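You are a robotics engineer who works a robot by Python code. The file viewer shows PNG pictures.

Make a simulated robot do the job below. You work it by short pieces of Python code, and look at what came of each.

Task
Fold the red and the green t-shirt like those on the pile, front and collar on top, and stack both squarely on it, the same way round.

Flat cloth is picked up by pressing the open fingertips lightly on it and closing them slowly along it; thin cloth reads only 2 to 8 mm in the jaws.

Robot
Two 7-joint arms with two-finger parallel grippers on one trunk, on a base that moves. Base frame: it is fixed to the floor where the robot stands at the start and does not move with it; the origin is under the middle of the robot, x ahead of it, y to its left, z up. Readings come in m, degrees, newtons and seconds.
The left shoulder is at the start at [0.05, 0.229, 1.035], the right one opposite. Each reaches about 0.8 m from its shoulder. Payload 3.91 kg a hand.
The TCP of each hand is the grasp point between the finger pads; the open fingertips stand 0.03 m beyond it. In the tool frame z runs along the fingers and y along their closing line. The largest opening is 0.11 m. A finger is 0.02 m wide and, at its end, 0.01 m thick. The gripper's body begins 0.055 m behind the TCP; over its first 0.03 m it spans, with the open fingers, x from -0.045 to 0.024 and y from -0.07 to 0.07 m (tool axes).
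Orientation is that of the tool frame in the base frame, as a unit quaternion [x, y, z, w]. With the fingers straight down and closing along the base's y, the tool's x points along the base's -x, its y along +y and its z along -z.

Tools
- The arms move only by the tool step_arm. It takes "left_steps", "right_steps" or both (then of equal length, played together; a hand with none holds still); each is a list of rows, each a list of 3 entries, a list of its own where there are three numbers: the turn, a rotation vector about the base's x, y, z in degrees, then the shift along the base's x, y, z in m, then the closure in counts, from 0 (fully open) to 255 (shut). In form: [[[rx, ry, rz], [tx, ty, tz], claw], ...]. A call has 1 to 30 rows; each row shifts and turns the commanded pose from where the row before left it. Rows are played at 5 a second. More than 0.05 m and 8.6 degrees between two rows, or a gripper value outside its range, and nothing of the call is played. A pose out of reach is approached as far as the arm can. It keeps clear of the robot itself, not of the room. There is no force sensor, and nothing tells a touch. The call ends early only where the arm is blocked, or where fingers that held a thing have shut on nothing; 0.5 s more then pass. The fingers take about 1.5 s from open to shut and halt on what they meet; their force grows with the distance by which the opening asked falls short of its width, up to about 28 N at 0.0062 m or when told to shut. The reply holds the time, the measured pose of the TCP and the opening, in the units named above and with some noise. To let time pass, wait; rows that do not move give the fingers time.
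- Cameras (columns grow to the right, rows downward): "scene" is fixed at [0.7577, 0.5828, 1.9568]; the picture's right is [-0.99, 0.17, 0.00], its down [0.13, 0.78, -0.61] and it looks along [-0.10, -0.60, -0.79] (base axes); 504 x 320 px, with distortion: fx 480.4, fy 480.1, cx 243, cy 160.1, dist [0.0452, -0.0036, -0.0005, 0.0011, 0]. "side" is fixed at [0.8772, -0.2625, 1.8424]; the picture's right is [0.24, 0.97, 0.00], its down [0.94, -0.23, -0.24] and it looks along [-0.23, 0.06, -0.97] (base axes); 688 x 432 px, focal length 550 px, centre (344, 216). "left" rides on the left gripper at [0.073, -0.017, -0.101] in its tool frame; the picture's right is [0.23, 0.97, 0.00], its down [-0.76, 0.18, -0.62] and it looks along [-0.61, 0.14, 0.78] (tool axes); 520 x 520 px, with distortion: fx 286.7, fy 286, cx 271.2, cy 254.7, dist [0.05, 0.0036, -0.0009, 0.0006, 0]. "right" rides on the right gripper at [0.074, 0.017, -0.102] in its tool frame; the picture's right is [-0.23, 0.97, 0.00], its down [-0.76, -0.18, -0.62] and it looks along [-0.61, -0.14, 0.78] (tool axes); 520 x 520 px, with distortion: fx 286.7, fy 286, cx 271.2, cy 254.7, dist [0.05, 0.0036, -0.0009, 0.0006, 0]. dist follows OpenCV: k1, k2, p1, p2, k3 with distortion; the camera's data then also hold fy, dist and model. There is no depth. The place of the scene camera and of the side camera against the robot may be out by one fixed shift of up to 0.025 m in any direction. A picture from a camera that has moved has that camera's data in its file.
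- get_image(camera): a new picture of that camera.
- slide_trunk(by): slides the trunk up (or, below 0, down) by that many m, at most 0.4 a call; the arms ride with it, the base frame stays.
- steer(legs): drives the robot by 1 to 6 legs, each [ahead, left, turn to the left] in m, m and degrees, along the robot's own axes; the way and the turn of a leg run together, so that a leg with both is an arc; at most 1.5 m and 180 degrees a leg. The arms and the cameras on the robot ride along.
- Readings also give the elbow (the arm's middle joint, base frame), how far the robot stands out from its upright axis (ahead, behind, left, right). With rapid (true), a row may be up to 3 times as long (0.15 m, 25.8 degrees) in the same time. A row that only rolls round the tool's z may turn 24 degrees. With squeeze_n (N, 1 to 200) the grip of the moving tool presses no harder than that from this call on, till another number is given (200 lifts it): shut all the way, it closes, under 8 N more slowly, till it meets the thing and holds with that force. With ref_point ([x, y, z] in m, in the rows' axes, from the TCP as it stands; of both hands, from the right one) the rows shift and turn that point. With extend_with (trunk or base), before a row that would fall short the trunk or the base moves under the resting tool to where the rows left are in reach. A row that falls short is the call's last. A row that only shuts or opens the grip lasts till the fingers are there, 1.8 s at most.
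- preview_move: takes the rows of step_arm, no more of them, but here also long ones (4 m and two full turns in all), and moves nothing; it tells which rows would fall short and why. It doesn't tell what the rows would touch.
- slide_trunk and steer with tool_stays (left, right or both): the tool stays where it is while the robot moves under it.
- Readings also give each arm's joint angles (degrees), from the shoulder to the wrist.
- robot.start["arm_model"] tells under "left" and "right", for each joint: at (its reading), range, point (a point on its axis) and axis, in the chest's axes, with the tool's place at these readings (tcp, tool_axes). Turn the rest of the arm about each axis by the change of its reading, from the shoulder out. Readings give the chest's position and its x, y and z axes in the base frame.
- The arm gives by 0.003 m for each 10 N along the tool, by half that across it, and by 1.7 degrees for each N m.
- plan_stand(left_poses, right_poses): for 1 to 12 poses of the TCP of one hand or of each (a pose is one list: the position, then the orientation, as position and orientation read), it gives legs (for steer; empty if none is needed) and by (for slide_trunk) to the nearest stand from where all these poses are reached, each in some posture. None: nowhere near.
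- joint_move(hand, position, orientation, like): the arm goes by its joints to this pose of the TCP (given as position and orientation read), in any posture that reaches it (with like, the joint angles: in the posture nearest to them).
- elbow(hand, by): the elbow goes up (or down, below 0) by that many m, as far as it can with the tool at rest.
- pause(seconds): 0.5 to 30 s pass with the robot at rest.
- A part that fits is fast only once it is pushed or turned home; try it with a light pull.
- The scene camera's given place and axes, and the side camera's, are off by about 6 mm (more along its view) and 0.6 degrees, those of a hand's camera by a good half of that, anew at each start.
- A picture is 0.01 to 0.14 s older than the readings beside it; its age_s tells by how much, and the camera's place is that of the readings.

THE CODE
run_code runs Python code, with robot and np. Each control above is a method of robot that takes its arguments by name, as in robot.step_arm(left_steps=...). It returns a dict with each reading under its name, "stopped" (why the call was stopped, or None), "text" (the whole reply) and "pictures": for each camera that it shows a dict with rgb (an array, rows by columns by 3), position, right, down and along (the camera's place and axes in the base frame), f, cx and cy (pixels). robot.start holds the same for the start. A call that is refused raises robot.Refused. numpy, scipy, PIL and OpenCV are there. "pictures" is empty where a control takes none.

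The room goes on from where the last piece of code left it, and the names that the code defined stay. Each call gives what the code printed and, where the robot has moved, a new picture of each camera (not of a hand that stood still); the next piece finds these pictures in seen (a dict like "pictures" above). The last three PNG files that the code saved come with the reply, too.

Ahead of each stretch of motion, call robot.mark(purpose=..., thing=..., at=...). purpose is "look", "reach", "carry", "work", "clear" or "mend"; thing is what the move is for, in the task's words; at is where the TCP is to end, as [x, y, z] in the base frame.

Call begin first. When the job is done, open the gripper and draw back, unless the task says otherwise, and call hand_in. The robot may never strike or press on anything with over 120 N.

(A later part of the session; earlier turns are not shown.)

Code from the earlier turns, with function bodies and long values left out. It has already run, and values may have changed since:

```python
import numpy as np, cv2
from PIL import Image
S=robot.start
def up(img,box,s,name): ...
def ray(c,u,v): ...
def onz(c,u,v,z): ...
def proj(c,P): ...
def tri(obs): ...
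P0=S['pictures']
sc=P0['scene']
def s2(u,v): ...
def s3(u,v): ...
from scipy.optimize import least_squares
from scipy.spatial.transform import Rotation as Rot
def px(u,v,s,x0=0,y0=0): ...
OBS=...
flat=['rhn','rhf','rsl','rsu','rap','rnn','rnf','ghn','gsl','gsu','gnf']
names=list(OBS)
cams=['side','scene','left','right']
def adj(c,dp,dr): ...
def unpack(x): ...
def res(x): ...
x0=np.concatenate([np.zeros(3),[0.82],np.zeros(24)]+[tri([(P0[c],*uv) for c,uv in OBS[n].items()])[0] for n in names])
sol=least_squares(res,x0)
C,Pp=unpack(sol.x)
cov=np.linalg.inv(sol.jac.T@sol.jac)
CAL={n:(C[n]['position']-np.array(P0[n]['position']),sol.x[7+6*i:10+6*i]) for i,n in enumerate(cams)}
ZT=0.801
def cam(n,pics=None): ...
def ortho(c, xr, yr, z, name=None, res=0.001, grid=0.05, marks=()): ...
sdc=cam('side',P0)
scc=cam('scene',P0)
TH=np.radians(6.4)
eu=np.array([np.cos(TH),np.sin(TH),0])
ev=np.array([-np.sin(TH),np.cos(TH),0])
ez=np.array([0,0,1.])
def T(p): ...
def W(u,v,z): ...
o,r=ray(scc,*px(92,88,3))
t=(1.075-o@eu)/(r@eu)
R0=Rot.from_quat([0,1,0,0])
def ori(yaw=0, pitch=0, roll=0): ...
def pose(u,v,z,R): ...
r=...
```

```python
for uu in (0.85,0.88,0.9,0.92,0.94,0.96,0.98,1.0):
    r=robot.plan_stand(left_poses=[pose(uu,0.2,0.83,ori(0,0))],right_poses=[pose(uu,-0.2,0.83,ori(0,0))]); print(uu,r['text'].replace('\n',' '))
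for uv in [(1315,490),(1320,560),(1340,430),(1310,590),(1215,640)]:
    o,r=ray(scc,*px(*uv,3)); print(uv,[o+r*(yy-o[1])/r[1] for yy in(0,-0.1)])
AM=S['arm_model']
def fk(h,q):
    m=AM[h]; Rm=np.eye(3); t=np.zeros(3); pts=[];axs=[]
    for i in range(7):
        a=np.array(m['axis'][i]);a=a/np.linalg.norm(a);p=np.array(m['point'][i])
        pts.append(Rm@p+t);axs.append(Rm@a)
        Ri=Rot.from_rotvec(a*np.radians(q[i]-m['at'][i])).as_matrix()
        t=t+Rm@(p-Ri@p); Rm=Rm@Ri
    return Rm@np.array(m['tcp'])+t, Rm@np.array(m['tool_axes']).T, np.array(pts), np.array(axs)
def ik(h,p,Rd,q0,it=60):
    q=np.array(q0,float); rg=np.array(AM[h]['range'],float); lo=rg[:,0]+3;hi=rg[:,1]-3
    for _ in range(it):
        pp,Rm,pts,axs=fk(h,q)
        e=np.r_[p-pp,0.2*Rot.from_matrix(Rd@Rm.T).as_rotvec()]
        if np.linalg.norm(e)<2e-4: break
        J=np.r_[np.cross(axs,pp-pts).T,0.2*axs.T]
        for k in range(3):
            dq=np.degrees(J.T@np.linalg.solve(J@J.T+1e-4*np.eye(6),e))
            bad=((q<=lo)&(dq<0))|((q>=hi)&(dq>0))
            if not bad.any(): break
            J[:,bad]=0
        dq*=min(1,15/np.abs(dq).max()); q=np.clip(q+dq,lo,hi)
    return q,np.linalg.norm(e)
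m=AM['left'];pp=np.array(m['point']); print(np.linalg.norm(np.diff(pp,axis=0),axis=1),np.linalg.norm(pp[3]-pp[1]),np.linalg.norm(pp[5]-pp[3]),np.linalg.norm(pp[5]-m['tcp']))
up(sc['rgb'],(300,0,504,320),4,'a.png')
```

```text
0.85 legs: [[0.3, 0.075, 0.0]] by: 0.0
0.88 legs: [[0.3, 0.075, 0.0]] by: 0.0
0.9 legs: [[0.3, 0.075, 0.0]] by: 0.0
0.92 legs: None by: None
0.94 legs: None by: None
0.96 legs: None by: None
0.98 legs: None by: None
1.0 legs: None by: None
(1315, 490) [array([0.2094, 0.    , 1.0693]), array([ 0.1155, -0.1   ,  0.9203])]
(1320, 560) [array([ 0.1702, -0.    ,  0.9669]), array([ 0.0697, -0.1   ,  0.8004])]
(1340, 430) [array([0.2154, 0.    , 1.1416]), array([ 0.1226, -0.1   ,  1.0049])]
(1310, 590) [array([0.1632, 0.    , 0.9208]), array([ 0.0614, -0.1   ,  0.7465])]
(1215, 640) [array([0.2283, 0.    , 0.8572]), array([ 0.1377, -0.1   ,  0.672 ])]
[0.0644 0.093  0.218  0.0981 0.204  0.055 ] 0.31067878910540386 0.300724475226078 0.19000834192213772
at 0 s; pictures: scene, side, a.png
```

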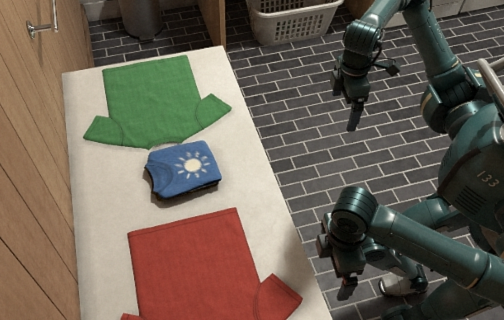

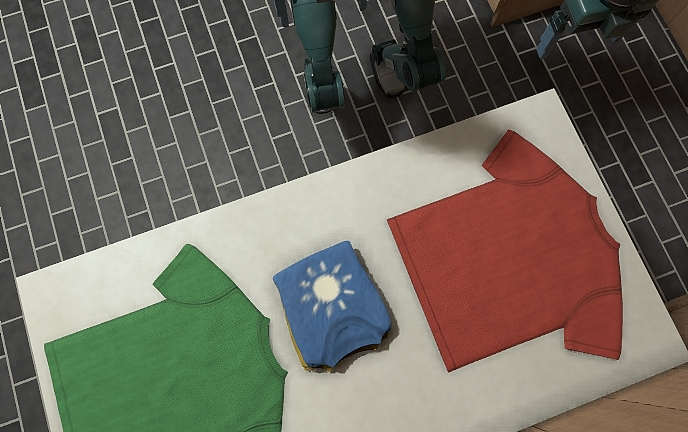

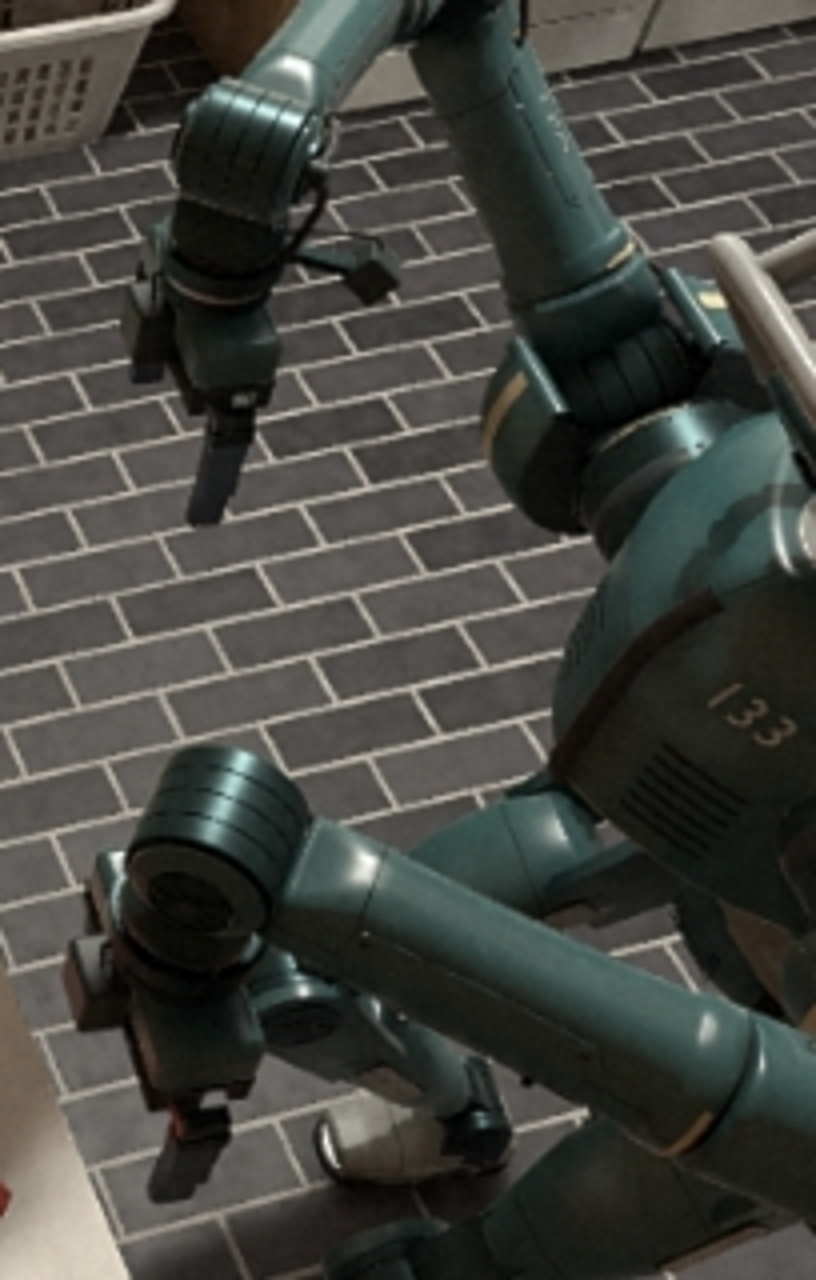

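```python
ST=S
def cur(h,st=None):
    st=st or ST
    return np.array(st[h+'_position'],float),Rot.from_quat(st[h+'_orientation'])
def claw(w): return int(round(np.clip(255*(1-w/0.11),0,255)))
RT=Rot.from_rotvec(ez*TH)
def O(yaw=0,lean=0,pitch=0,roll=0):
    # lean: about the closing axis (fingers lean toward tool -x); pitch/roll about table v / u axes
    return RT*Rot.from_euler('x',roll,degrees=True)*Rot.from_euler('y',-pitch,degrees=True)*Rot.from_euler('z',yaw,degrees=True)*Rot.from_euler('y',-lean,degrees=True)*R0
def tcp(u,v,z,R,w=0.0):
    # (u,v): middle of the fingertips; z: height of their lowest corner
    M=R.as_matrix(); drop=0.01*abs(M[2,0])+(w/2+0.006)*abs(M[2,1])
    return W(u,v,z+drop)-0.03*M[:,2]
def wp(u,v,z,R,w): return (tcp(u,v,z,R,w),R,w)
def rows_from(p,R,wps):
    out=[]
    for q,Q,w in wps:
        out.append([[float(a) for a in np.degrees((Q*R.inv()).as_rotvec())],[float(a) for a in q-p],claw(w)]); p,R=q,Q
    return out
def asif(wps,B,dz=0):
    # poses for a stand B=(u,v,heading deg rel. table) told in the present stand
    bx,by,bh=ST['robot x, y, heading']; Rn=Rot.from_euler('z',bh,degrees=True); Rb=Rot.from_euler('z',np.degrees(TH)+B[2],degrees=True)
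    D=Rn*Rb.inv(); return [(D.apply(q-W(B[0],B[1],dz))+[bx,by,0],D*Q,w) for q,Q,w in wps]
def prev(l=None,r=None,B=None,dz=0):
    kw={}
    for h,x in(('left',l),('right',r)):
        if x: kw[h+'_steps']=rows_from(*cur(h),asif(x,B,dz) if B is not None else x)
    try: return robot.preview_move(**kw)['text']
    except robot.Refused as e: return 'REFUSED '+str(e)
def arc(u0,u1,v0,v1,z0,z1,hh,Rf,n):
    out=[]
    for i in range(1,n+1):
        s=i/n; a=np.pi*s; k=(1-np.cos(a))/2
        out.append(wp(u0+(u1-u0)*k,v0+(v1-v0)*k,z0+(z1-z0)*k+hh*np.sin(a),Rf(s),0))
    return out
for B in[(0.31,-0.06,0),(0.31,-0.10,0),(0.26,-0.06,0)]:
  for p0,p1 in[(0,-25),(15,-15)]:
    l=[wp(0.582,0.08,0.88,O(30,p0),0.04),wp(0.582,0.08,0.80,O(30,p0),0.04)]+arc(0.582,0.839,0.08,0.08,0.80,0.812,0.10,lambda s:O(30,p0,(p1-p0)*s),5)
    r=[wp(0.652,-0.16,0.88,O(0,15),0.04),wp(0.652,-0.16,0.80,O(0,15),0.04)]+arc(0.652,0.769,-0.16,-0.16,0.80,0.812,0.045,lambda s:O(0,15,-45*s),5)
    print(B,p0,p1,prev(l,r,B),'\n')
```

```text
(0.31, -0.06, 0) 0 -25 every row is in reach 

(0.31, -0.06, 0) 15 -15 left hand would fall short: row 1, 2 (row 1: joint 4 at its end (1 is at the shoulder); short by 0.008 m and 1.0 degrees; another posture of the arm reaches the last pose; with extend_with the robot looks for a place from which the rows are in reach) 

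(0.31, -0.1, 0) 0 -25 every row is in reach 

(0.31, -0.1, 0) 15 -15 left hand would fall short: row 1, 2, 3 (row 1: joint 4 at its end (1 is at the shoulder); short by 0.026 m and 3.0 degrees; another posture of the arm reaches the last pose; with extend_with the robot looks for a place from which the rows are in reach) 

(0.26, -0.06, 0) 0 -25 left hand would fall short: row 7 (row 7: the arm is stretched; short by 0.031 m and 2.0 degrees; no clear posture reaches the last pose from here; it does with the base 0.1 m ahead and 0.0 to the left; it does with the tool turned by [14.0, -26.0, -6.0] degrees about the base axes; with extend_with the robot looks for a place from which the rows are in reach) 

(0.26, -0.06, 0) 15 -15 every row is in reach
at 0 s; pictures: scene, side
```

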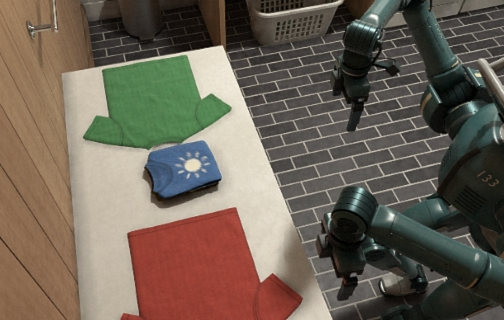

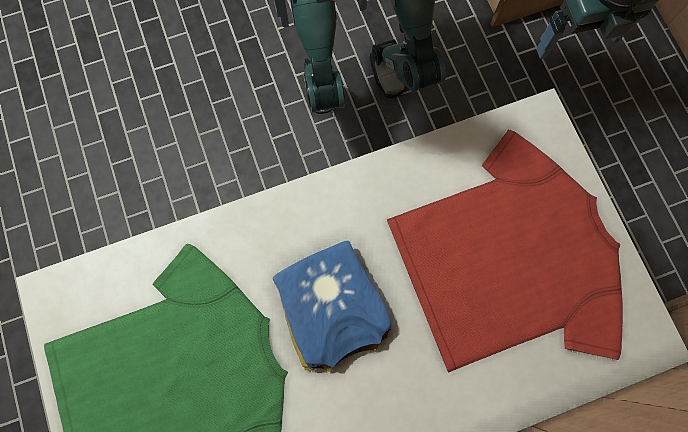

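```python
def arcv(u0,u1,v0,v1,z0,z1,hh,Rf,n): return arc(u0,u1,v0,v1,z0,z1,hh,Rf,n)
for B in[(0.31,-0.06,0),(0.31,-0.02,0)]:
    l=[wp(0.582,0.08,0.88,O(30,0),0.04),wp(0.582,0.08,0.80,O(30,0),0.04)]+arc(0.582,0.839,0.08,0.08,0.80,0.812,0.10,lambda s:O(30-60*s,-25*s),5)
    r=[wp(0.652,-0.16,0.88,O(0,15),0.04),wp(0.652,-0.16,0.80,O(0,15),0.04)]+arc(0.652,0.769,-0.16,-0.16,0.80,0.812,0.045,lambda s:O(0,15-45*s),5)
    l+=[wp(0.999,0.08,0.87,O(-30,22),0.04),wp(0.999,0.08,0.80,O(-30,22),0.04)]+arc(0.999,0.742,0.08,0.08,0.80,0.816,0.10,lambda s:O(-30+60*s,22+18*s),5)
    r+=[wp(0.929,-0.16,0.87,O(0,0),0.04),wp(0.929,-0.16,0.80,O(0,0),0.04)]+arc(0.929,0.812,-0.16,-0.16,0.80,0.812,0.045,lambda s:O(0,40*s),5)
    print(B,prev(l,r,B),'\n')
# yaw ranges
for h,v in(('left',0.05),('right',-0.15)):
    for y in(-180,-135,-90,90,135,180):
        x=[wp(0.79,v,0.9,O(y*k/3),0.04) for k in range(4)]
        print(h,y,prev(x if h=='left' else None,x if h=='right' else None,(0.31,-0.06,0))[:200])
```

```text
(0.31, -0.06, 0) left hand would fall short: row 8, 9 (row 8: joint 6, 7 at its end (1 is at the shoulder); short by 0.15 m and 46.0 degrees; another posture of the arm reaches the last pose; with extend_with the robot looks for a place from which the rows are in reach) 

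(0.31, -0.02, 0) left hand would fall short: row 8, 9 (row 8: joint 7 at its end (1 is at the shoulder); short by 0.142 m and 44.0 degrees; another posture of the arm reaches the last pose; with extend_with the robot looks for a place from which the rows are in reach) 

left -180 left hand would fall short: row 2, 3, 4 (row 2: joint 7 at its end (1 is at the shoulder); short by 0.0 m and 5.0 degrees; another posture of the arm reaches the last pose; with extend_with the robot 
left -135 left hand would fall short: row 3, 4 (row 3: joint 7 at its end (1 is at the shoulder); short by 0.0 m and 35.0 degrees; another posture of the arm reaches the last pose; with extend_with the robot lo
left -90 left hand would fall short: row 3, 4 (row 3: joint 7 at its end (1 is at the shoulder); short by 0.0 m and 5.0 degrees; another posture of the arm reaches the last pose; with extend_with the robot loo
left 90 every row is in reach
left 135 every row is in reach
left 180 every row is in reach
right -180 every row is in reach
right -135 every row is in reach
right -90 every row is in reach
right 90 right hand would fall short: row 3, 4 (row 3: joint 7 at its end (1 is at the shoulder); short by 0.0 m and 4.0 degrees; another posture of the arm reaches the last pose; with extend_with the robot lo
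right 135 right hand would fall short: row 3, 4 (row 3: joint 7 at its end (1 is at the shoulder); short by 0.0 m and 34.0 degrees; another posture of the arm reaches the last pose; with extend_with the robot l
right 180 right hand would fall short: row 2, 3, 4 (row 2: joint 7 at its end (1 is at the shoulder); short by 0.0 m and 4.0 degrees; another posture of the arm reaches the last pose; with extend_with the robot
at 0 s; pictures: scene, side
```

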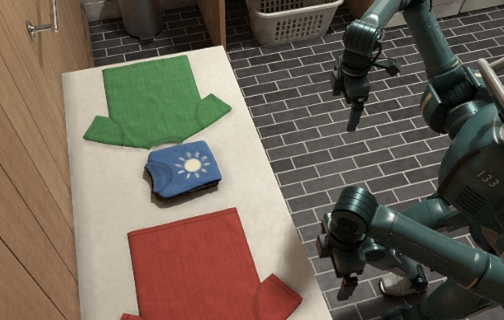

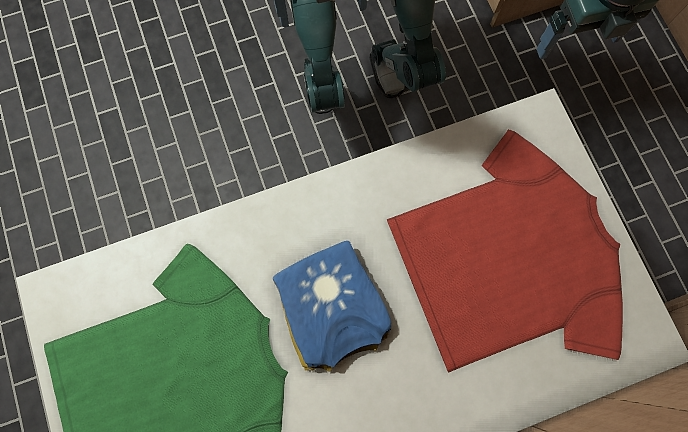

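```python
def track(h,wps,B,q0=None,dz=0,n=4,show=True):
    q=np.array(q0 if q0 is not None else ST[h+'_joint angles'],float)
    Rb=Rot.from_euler('z',np.degrees(TH)+B[2],degrees=True); o=W(B[0],B[1],1.035+dz)
    p,Rm,_,_=fk(h,q); R=Rot.from_matrix(Rm)
    for a,Q,w in wps:
        a=Rb.inv().apply(a-o); Q=Rb.inv()*Q; rv=(Q*R.inv()).as_rotvec()
        for k in range(1,n+1):
            q,e=ik(h,p+(a-p)*k/n,(Rot.from_rotvec(rv*k/n)*R).as_matrix(),q)
        p,R=a,Q
        if show: print(np.round(q).astype(int),'%.3f'%e)
    return q
B=(0.31,-0.06,0)
for y,ln in[(-30,22),(-30,30),(-15,25),(0,25),(0,32)]:
    l=[wp(0.582,0.08,0.88,O(30,0),0.04),wp(0.582,0.08,0.80,O(30,0),0.04)]+arc(0.582,0.839,0.08,0.08,0.80,0.812,0.10,lambda s:O(30-60*s,-25*s),5)
    l+=[wp(0.85,0.08,0.87,O(-15,0),0.04),wp(0.93,0.08,0.87,O(y,ln-5),0.04),wp(0.999,0.08,0.87,O(y,ln),0.04),wp(0.999,0.08,0.80,O(y,ln),0.04)]+arc(0.999,0.742,0.08,0.08,0.80,0.816,0.10,lambda s:O(y*(1-2*s),ln+(40-ln)*s),5)
    print(y,ln,prev(l,None,B))
    if y==-30 and ln==22: track('left',l,B)
```

```text
-30 22 left hand would fall short: row 10, 11 (row 10: joint 7 at its end (1 is at the shoulder); short by 0.038 m and 2.0 degrees; another posture of the arm reaches the last pose; with extend_with the robot looks for a place from which the rows are in reach)
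[ 143   37 -127  140  -61   62  -69] 0.000
[ 133   29 -137  141  -79   49  -58] 0.001
[ 137   37 -130  133  -60   62  -88] 0.000
[ 132   35 -124  113  -52   76 -113] 0.000
[ 122   26 -122   89  -50   87 -137] 0.000
[ 111   15 -122   64  -52   96 -159] 0.000
[  89   11  -91   50  -86  112 -169] 0.006
[  93   28  -84   77  -89   97 -145] 0.000
[  91   28  -82   71  -96   82 -167] 0.000
[ 100   24 -102   58  -84   64 -169] 0.030
[  94   23 -105   57  -86   57 -169] 0.025
[  98   27  -98   68  -93   65 -155] 0.000
[ 106   34 -100   91 -101   70 -126] 0.000
[ 110   38 -102  113 -108   79  -97] 0.000
[ 109   35 -105  126 -115   89  -70] 0.000
[ 102   27 -111  127 -121   98  -49] 0.000
-30 30 left hand would fall short: row 10, 11 (row 10: joint 7 at its end (1 is at the shoulder); short by 0.011 m and 1.0 degrees; another posture of the arm reaches the last pose; with extend_with the robot looks for a place from which the rows are in reach)
-15 25 every row is in reach
0 25 every row is in reach
0 32 every row is in reach
at 0 s; pictures: scene, side
```

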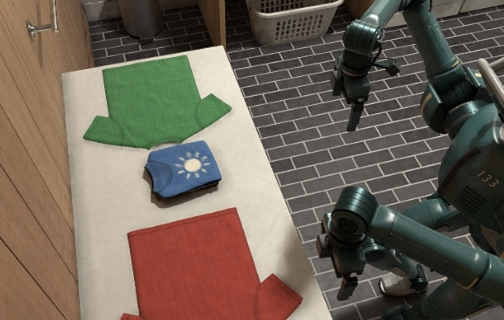

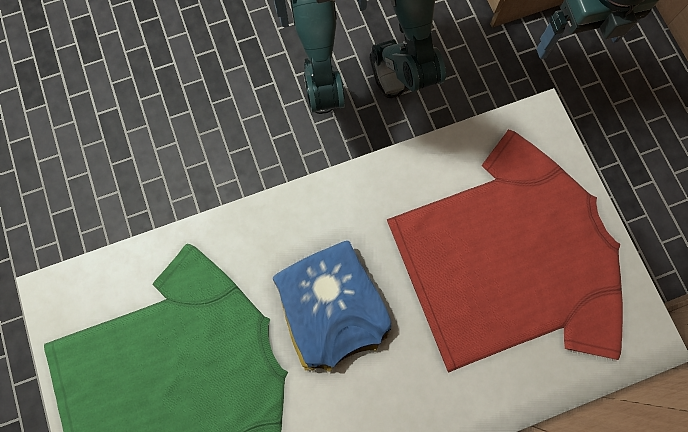

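```python
def avg(n,k=5):
    cs=[cam(n) for _ in range(k)]; c=dict(cs[0]); c['rgb']=np.mean([x['rgb'] for x in cs],0).round().astype(np.uint8); return c
side0=avg('side'); scene0=avg('scene')
robot.mark(purpose='reach',thing='red t-shirt',at=[float(a) for a in W(0.582,0.08,0.83)])
ST=robot.steer(legs=[[0.304,-0.035,6.3]]); print(ST['text'])
print(T([*ST['robot x, y, heading'][:2],0]),T(ST['left_position']),T(ST['right_position']))
```

```text
clock: 2.3
left_position: [0.788, 0.2435, 1.088]
left_orientation: [-0.056, 0.998, -0.003, 0.003]
left_width: 0.1102
left_joint angles: [133.8, 29.5, -118.2, 71.6, -53.6, 98.2, -144.5]
left_elbow: [0.521, 0.3741, 1.221]
right_position: [0.6999, -0.1535, 1.1234]
right_orientation: [-0.055, 0.998, 0.003, 0.0]
right_width: 0.1102
right_joint angles: [152.1, 36.5, -119.8, 97.5, -42.1, 97.1, -129.1]
right_elbow: [0.5281, -0.3958, 1.2601]
trunk travel left (down, up): [-0.255, 0.248]
robot x, y, heading: [0.3064, -0.018, 6.5]
stands out: [0.55, 0.3, 0.44, 0.47]
chest position: [0.3054, -0.0184, 1.035]
chest axes: [[0.994, 0.1093, -0.0001], [-0.1093, 0.994, 0.0002], [0.0001, -0.0002, 1.0]]
[ 0.3025 -0.052   0.    ] [0.8102 0.1541 1.088 ] [ 0.6784 -0.2306  1.1234]
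at 2 s; pictures: scene, right, left, side
```

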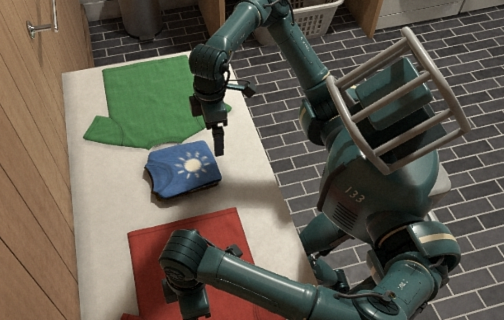

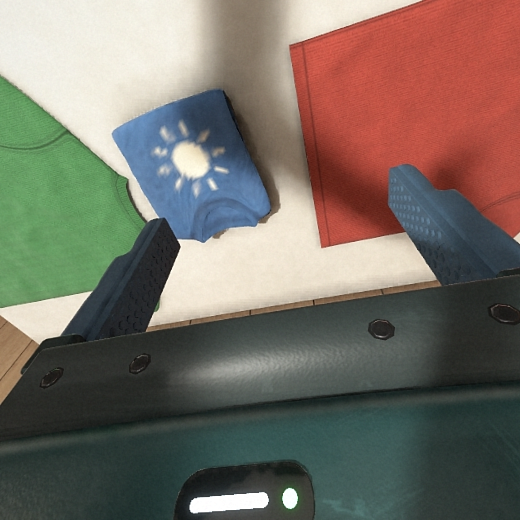

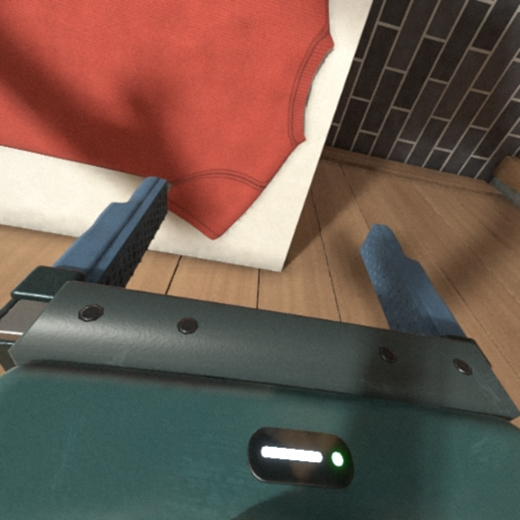

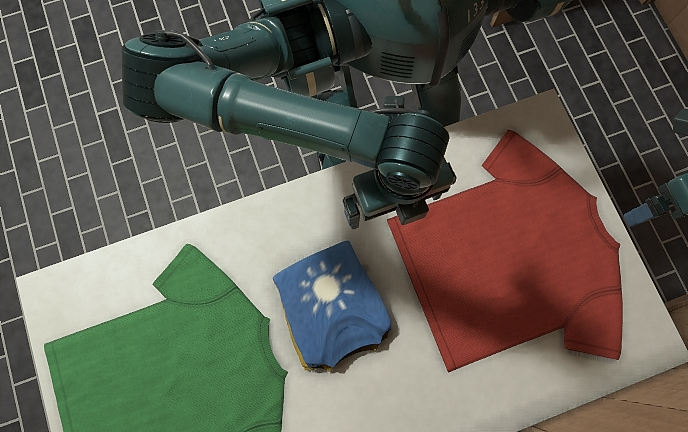

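```python
from scipy.interpolate import PchipInterpolator
from scipy.spatial.transform import Slerp
CMD={}
def sync(hs=('left','right')):
    for h in hs: CMD[h]=(*cur(h),CMD[h][2] if h in CMD else 0.11)
sync()
def spline(h,keys,n,ts=None,ease=True):
    ks=[CMD[h]]+list(keys)
    if ts is None:
        d=[np.linalg.norm(b[0]-a[0])+0.15*(b[1]*a[1].inv()).magnitude()+1e-4 for a,b in zip(ks,ks[1:])]
        ts=np.r_[0,np.cumsum(d)]/np.sum(d)
    s=np.arange(1,n+1)/n
    if ease: s=0.5*s+0.5*(1-np.cos(np.pi*s))/2
    s=np.clip(s,0,ts[-1])
    Pp=PchipInterpolator(ts,np.array([k[0] for k in ks]))(s); Rs=Slerp(ts,Rot.concatenate([k[1] for k in ks]))(s); ws=np.interp(s,ts,[k[2] for k in ks])
    return [(Pp[i],Rs[i],ws[i]) for i in range(n)]
def ok(rows): return all(np.linalg.norm(r[0])<=8.5 and np.linalg.norm(r[1])<=0.0495 for r in rows)
def tip(h):
    p,R=cur(h); return T(p+0.03*R.as_matrix()[:,2])
def report():
    for h in('left','right'):
        p,R=cur(h); print(h,'tip',tip(h),'err',T(p-CMD[h][0]),'ang %.1f'%np.degrees((R*CMD[h][1].inv()).magnitude()),'w',ST[h+'_width'],ST[h+'_joint angles'])
    print('stopped',ST['stopped'],'clock',ST['clock'],'chest',T(ST['chest position']))
def play(l=None,r=None,check=True,**kw):
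    global ST
    a={}
    for h,x in(('left',l),('right',r)):
        if x:
            a[h+'_steps']=rows_from(CMD[h][0],CMD[h][1],x); assert ok(a[h+'_steps']),(h,[(np.linalg.norm(q[0]).round(1),np.linalg.norm(q[1]).round(3)) for q in a[h+'_steps']])
    if check:
        t=robot.preview_move(**a)['text']
        assert 'every row is in reach' in t,t
    ST=robot.step_arm(**a,**kw)
    for h,x in(('left',l),('right',r)):
        if x: CMD[h]=x[-1]
    if ST['stopped']: print(ST['text'])
    report()
def go(l=None,r=None,nmin=2,**kw):
    for n in range(nmin,31):
        a=spline('left',l,n) if l else None; b=spline('right',r,n) if r else None
        if all(ok(rows_from(CMD[h][0],CMD[h][1],x)) for h,x in(('left',a),('right',b)) if x): break
    play(a,b,**kw)
def mark(purpose,thing,k): robot.mark(purpose=purpose,thing=thing,at=[float(a) for a in k[0]])
kl=wp(0.582,0.08,ZT+0.03,O(30,0),0.04); kr=wp(0.652,-0.162,ZT+0.03,O(0,12),0.04)
mark('reach','red t-shirt',kl)
go([wp(0.60,0.085,0.90,O(25,0),0.05),kl],[wp(0.655,-0.17,0.90,O(0,10),0.05),kr],nmin=12)
```

```text
left tip [0.5817 0.0804 0.8313] err [-0.0002  0.0003  0.0003] ang 0.4 w 0.04 [132.6, 33.8, -128.6, 139.3, -73.3, 58.0, -61.4]
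right tip [ 0.6518 -0.1623  0.8323] err [-0.0002 -0.0005 -0.0008] ang 0.3 w 0.0414 [131.5, 27.6, -129.0, 132.9, -85.4, 55.0, -85.4]
stopped None clock 5.2 chest [ 0.3019 -0.0523  1.0355]
at 5 s; pictures: scene, right, left, side
```

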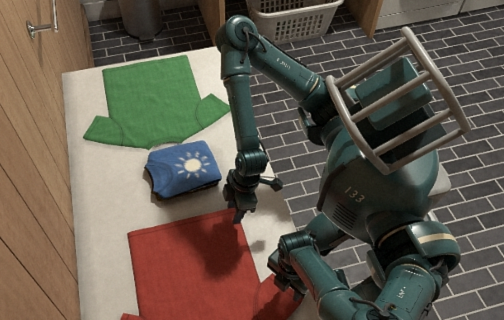

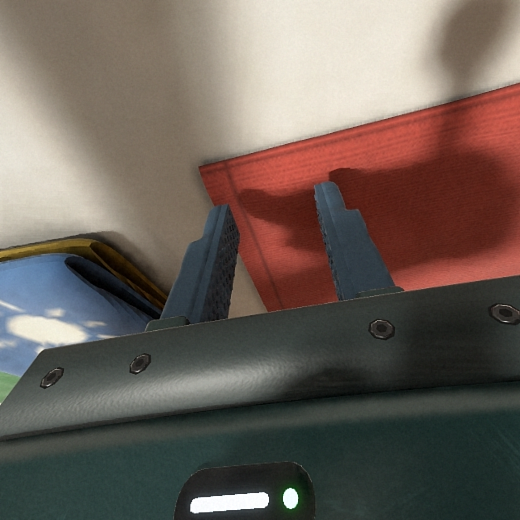

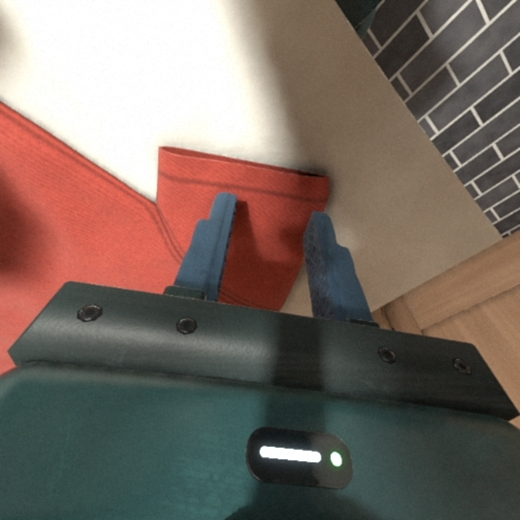

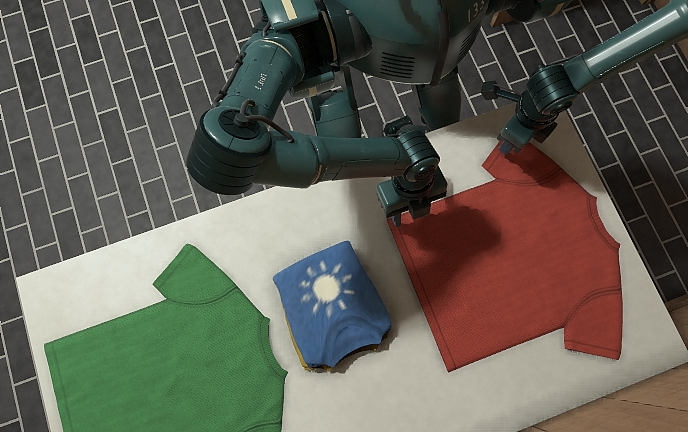

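```python
Lc=seen['left'];Rc=seen['right']
for z in(0.798,0.803,0.808):
    a=T(onz(Lc,159,147,z));b=T(onz(Lc,331,177,z));c=T(onz(Rc,198.5,166,z)); print(z,a,b,np.linalg.norm(a-b),c,T(onz(Lc,156,204,z)))
print('fixed',T([0.5968,0.088,0.803]),T([0.5388,0.1647,0.803]),T([0.6575,-0.1207,0.803]),T([0.6296,0.1043,0.803]))
def drawtips(c,h,zs,name,box=None,s=3):
    im=cv2.resize(c['rgb'],None,fx=s,fy=s,interpolation=cv2.INTER_CUBIC)
    p,R=cur(h);M=R.as_matrix();w=ST[h+'_width']
    for sg in(-1,1):
        q=np.array([p+M@[x,sg*y,0.03] for x,y in[(-.01,w/2),(.01,w/2),(.01,w/2+.01),(-.01,w/2+.01)]])
        for z,col in[(None,(255,255,0))]+[(z,(0,255,255)) for z in zs]:
            qq=q.copy()
            if z is not None: qq[:,2]=z
            cv2.polylines(im,[((proj(c,qq)+.5)*s).astype(np.int32)],True,col,1)
    if box: im=im[box[1]*s:box[3]*s,box[0]*s:box[2]*s]
    Image.fromarray(im).save(name)
drawtips(Lc,'left',[0.803],'a.png',(100,100,420,330),4); drawtips(Rc,'right',[0.803],'b.png',(0,100,400,380),4)
```

```text
0.798 [0.6085 0.0196 0.798 ] [0.554 0.103 0.798] 0.09961805754526643 [ 0.6379 -0.2001  0.798 ] [0.6417 0.0359 0.798 ]
0.803 [0.606  0.0198 0.803 ] [0.5532 0.1007 0.803 ] 0.09657721329785277 [ 0.635  -0.1982  0.803 ] [0.6382 0.0357 0.803 ]
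0.808 [0.6035 0.0201 0.808 ] [0.5524 0.0984 0.808 ] 0.09353636905043931 [ 0.6321 -0.1964  0.808 ] [0.6347 0.0354 0.808 ]
fixed [0.6029 0.0209 0.803 ] [0.5538 0.1036 0.803 ] [ 0.6399 -0.1932  0.803 ] [0.6373 0.0335 0.803 ]
at 5 s; pictures: a.png, b.png
```

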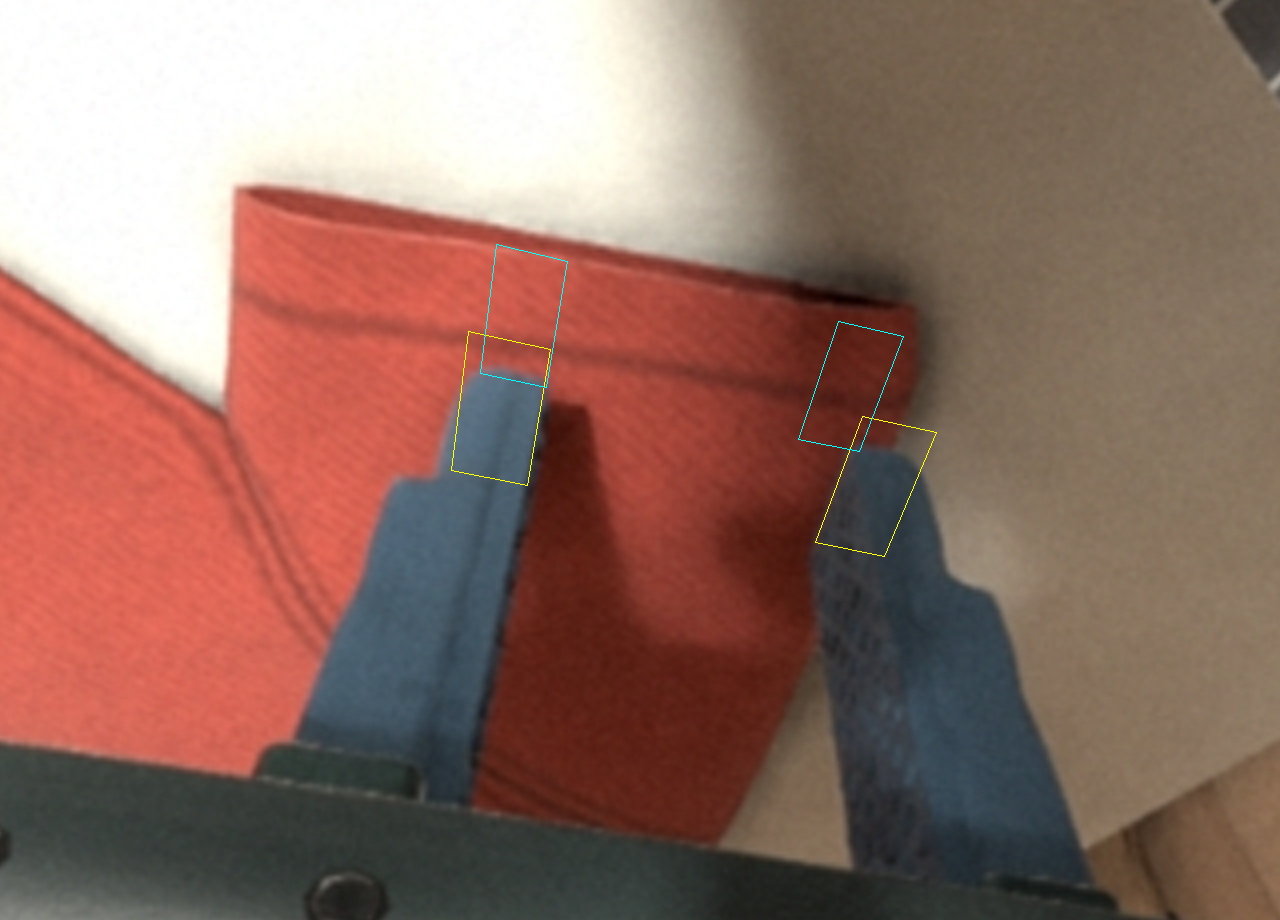

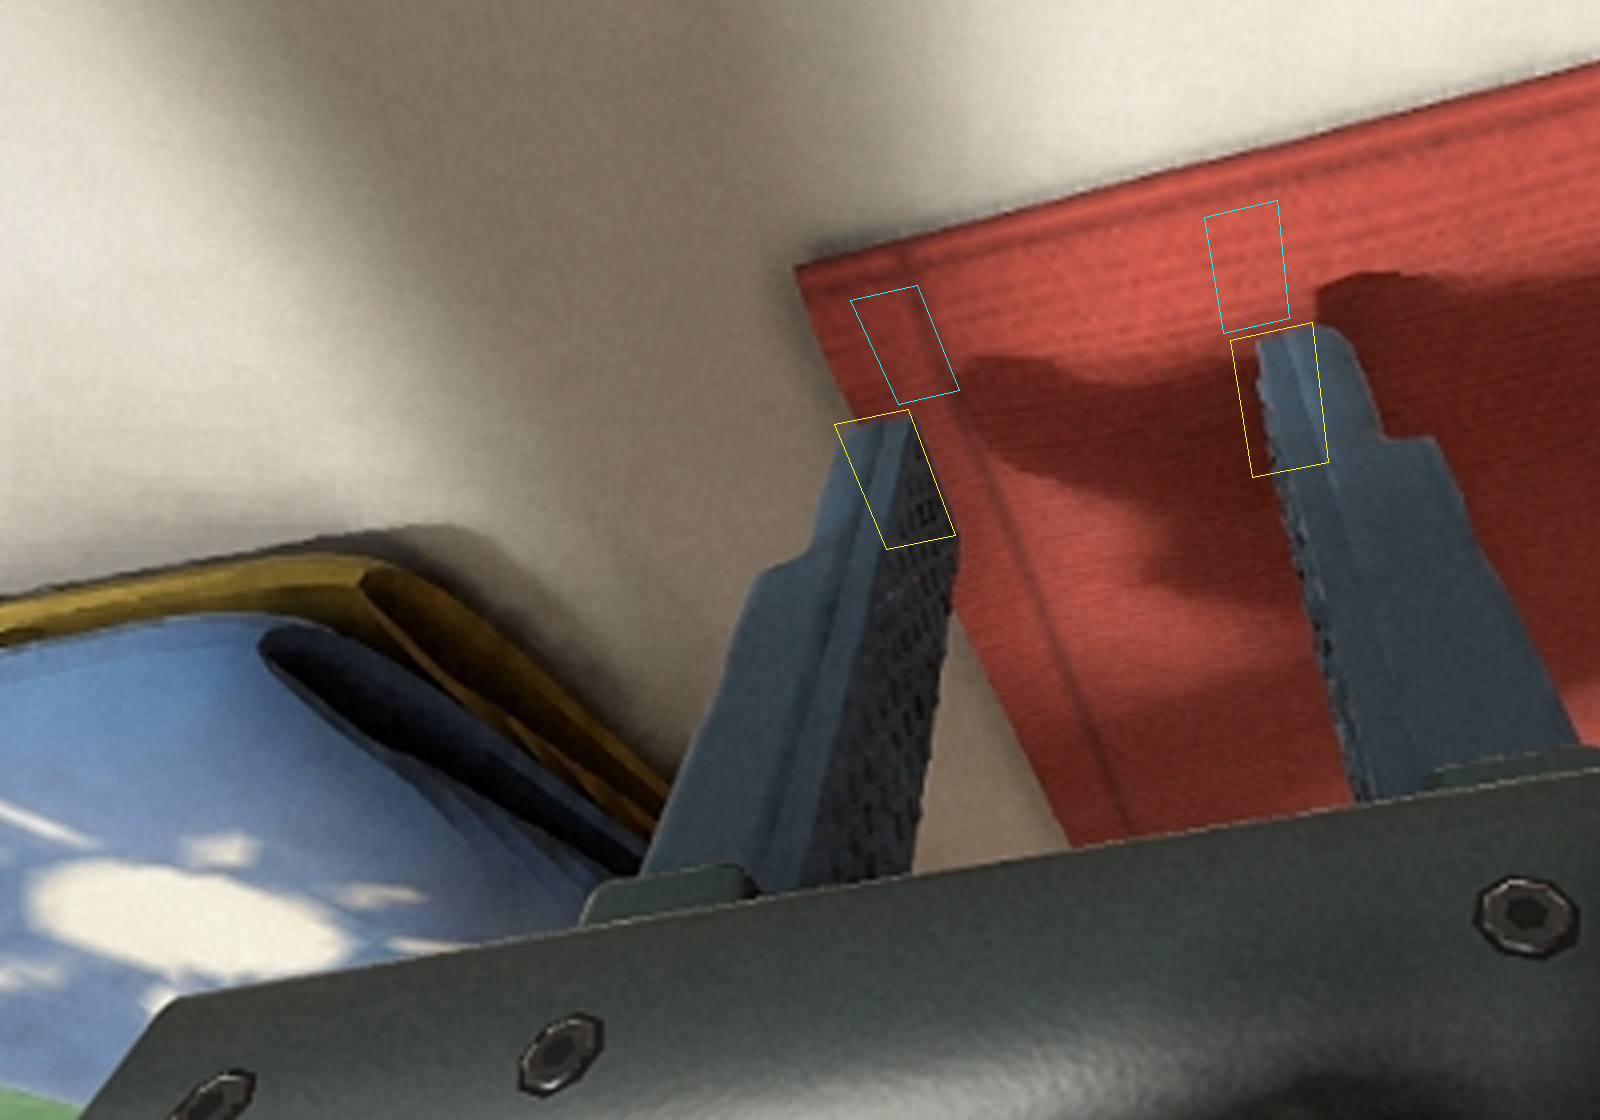

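```python
GL=(0.5815,0.078); GR=(0.649,-0.164)
kl=wp(*GL,ZT+0.000,O(30,0),0.04); kr=wp(*GR,ZT+0.000,O(0,12),0.04)
mark('reach','red t-shirt',kl)
go([kl],[kr],nmin=5)
```

```text
left tip [0.5821 0.0781 0.8027] err [0.0006 0.0003 0.0017] ang 0.3 w 0.0396 [126.0, 33.5, -129.0, 139.3, -81.6, 57.0, -56.9]
right tip [ 0.6499 -0.1634  0.8053] err [0.0009 0.0006 0.0022] ang 0.1 w 0.04 [125.3, 27.8, -128.8, 133.1, -92.6, 56.3, -81.1]
stopped None clock 7.0 chest [ 0.3016 -0.0522  1.0352]
at 7 s; pictures: scene, right, left, side
```

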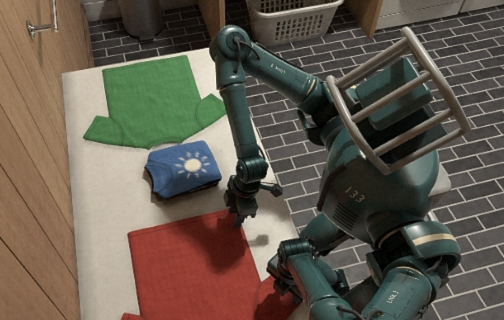

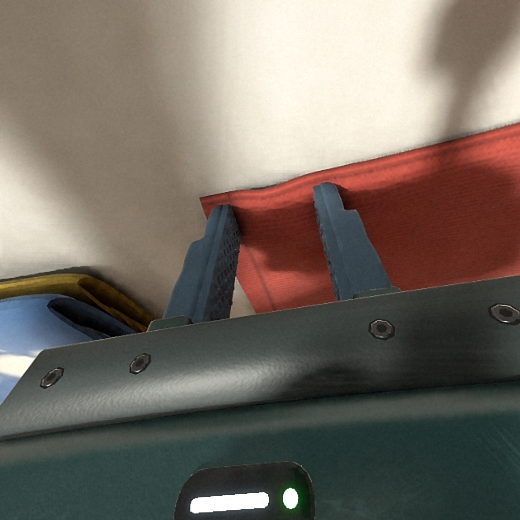

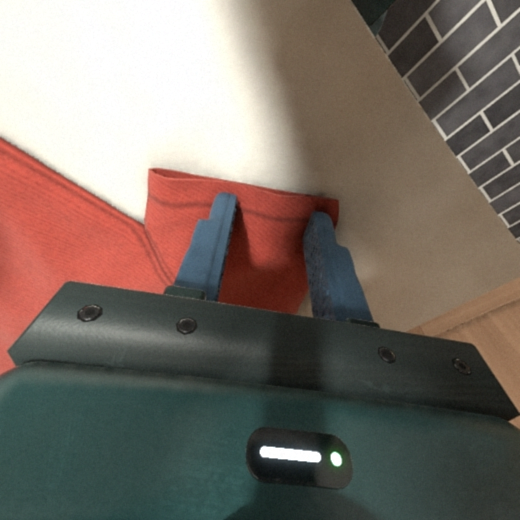

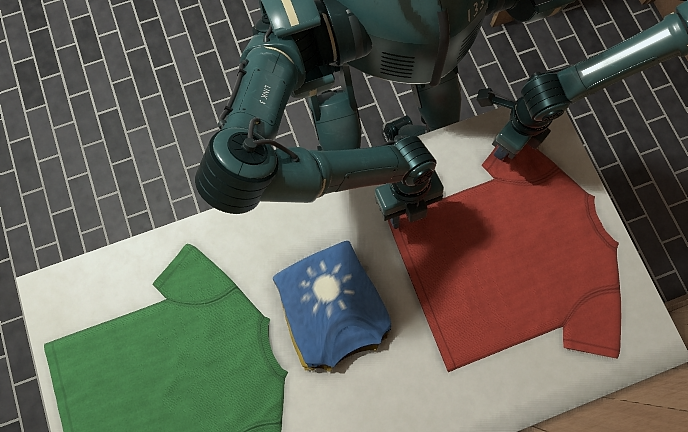

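```python
def pinch_rows(h,shift,dz=-0.0007,w0=None,step=0.005):
    p,R,w=CMD[h]; w=w0 or w
    ws=list(np.linspace(w,0.014,max(2,int(round((w-0.014)/step))+1))[1:])+[0,0,0]
    out=[]
    for x in ws:
        k=min(1,(w-x)/(w-0.006)); out.append((p+k*np.array(shift)+dz*ez,R,x))
    return out
mark('reach','red t-shirt',CMD['left'])
play(pinch_rows('left',[0,0,0]),pinch_rows('right',0.012*ev))
up(seen['left']['rgb'],(120,110,420,330),4,'a.png'); up(seen['right']['rgb'],(120,110,420,330),4,'b.png')
```

```text
left tip [0.5818 0.0774 0.8026] err [ 0.0003 -0.0005  0.0023] ang 0.2 w 0.0047 [125.9, 33.4, -128.9, 139.2, -81.4, 57.1, -56.8]
right tip [ 0.6494 -0.1526  0.8053] err [ 0.0004 -0.0004  0.0029] ang 0.3 w 0.0043 [124.6, 25.5, -127.4, 132.1, -92.0, 56.8, -79.8]
stopped None clock 8.7 chest [ 0.3013 -0.0523  1.0351]
at 9 s; pictures: scene, right, left, side, a.png, b.png
```

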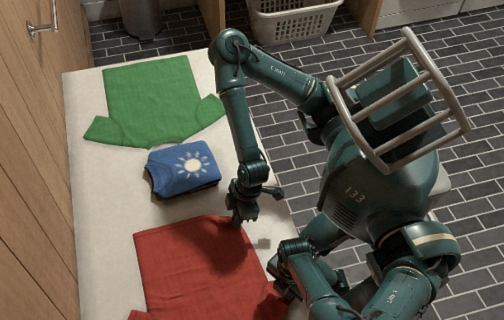

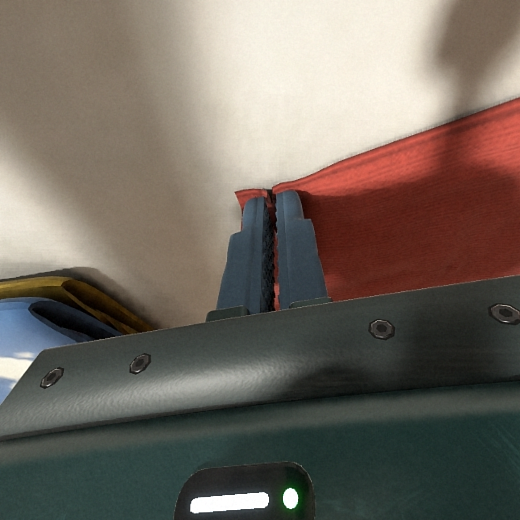

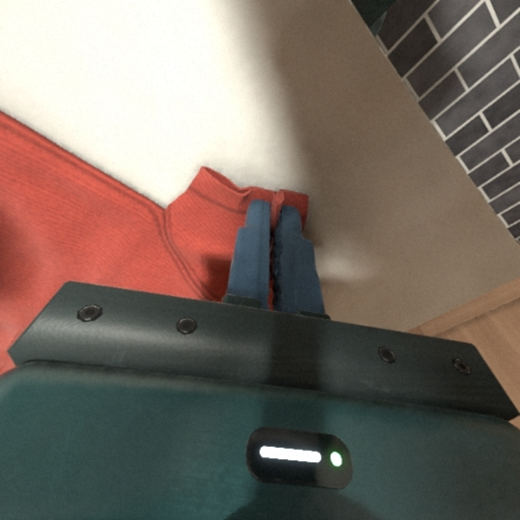

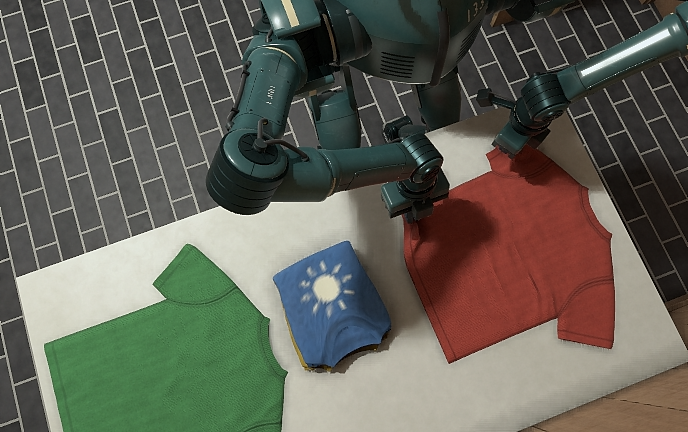

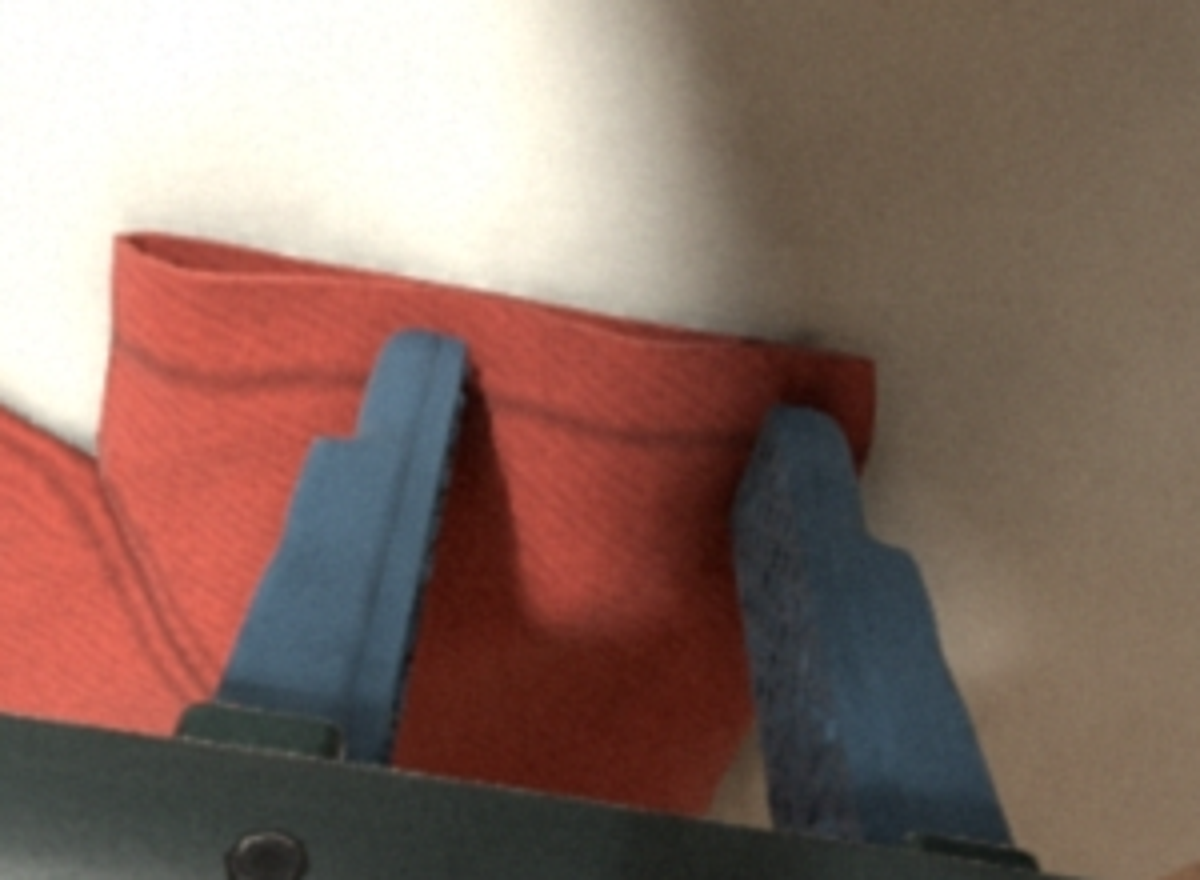

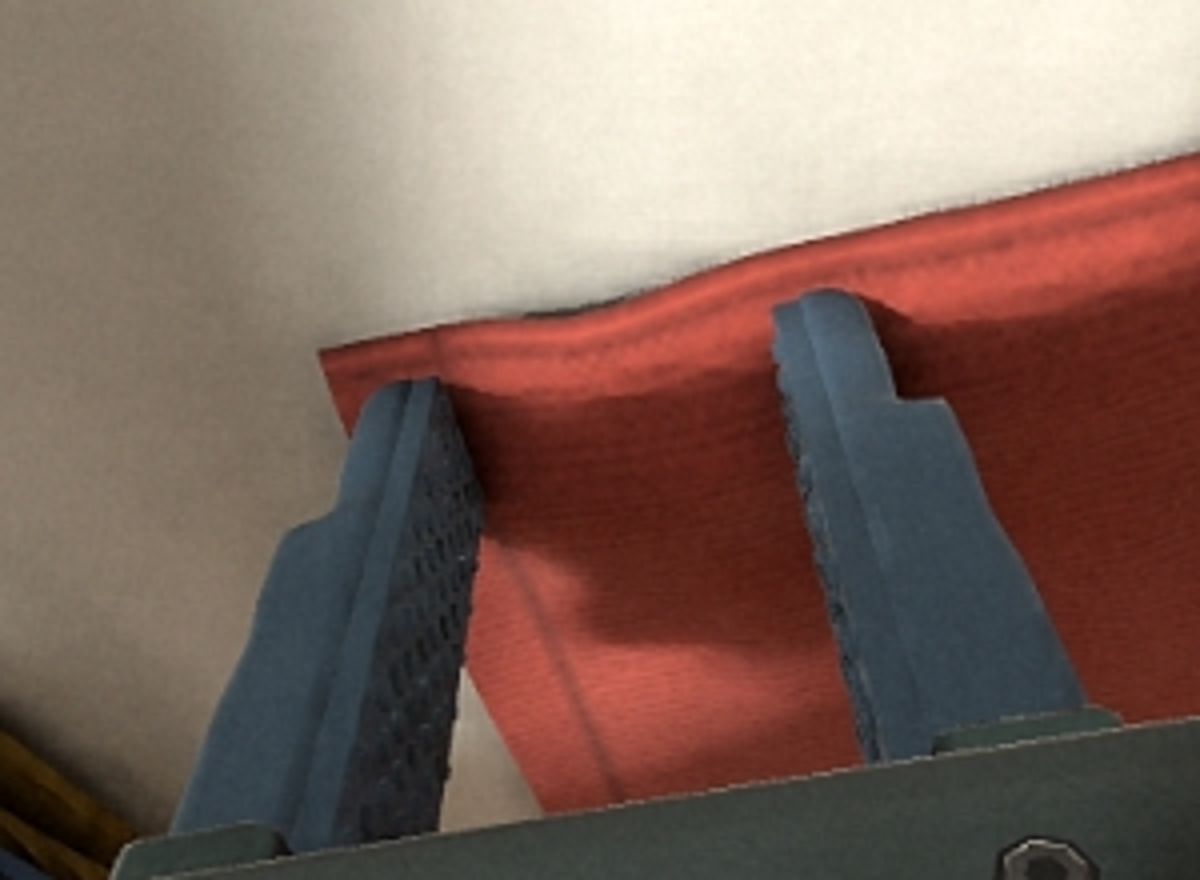

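```python
def tview(c,ur,vr,z,name,res=0.0007,marks=(),grid=0.05):
    c2=dict(c)
    for a in('position','right','down','along'): c2[a]=T(c[a])
    return ortho(c2,ur,vr,z,name,res,grid,marks)
s1=avg('side',3)
tview(s1,(0.48,1.08),(-0.3,0.3),0.803,'a.png',0.0006)
tview(side0,(0.48,1.08),(-0.3,0.3),0.803,'b.png',0.0006)
im=np.hstack([cv2.resize(seen[h]['rgb'][110:330,150:400],None,fx=3,fy=3,interpolation=cv2.INTER_CUBIC) for h in('left','right')]); Image.fromarray(im).save('c.png')
```

```text
at 11 s; pictures: a.png, b.png, c.png
```

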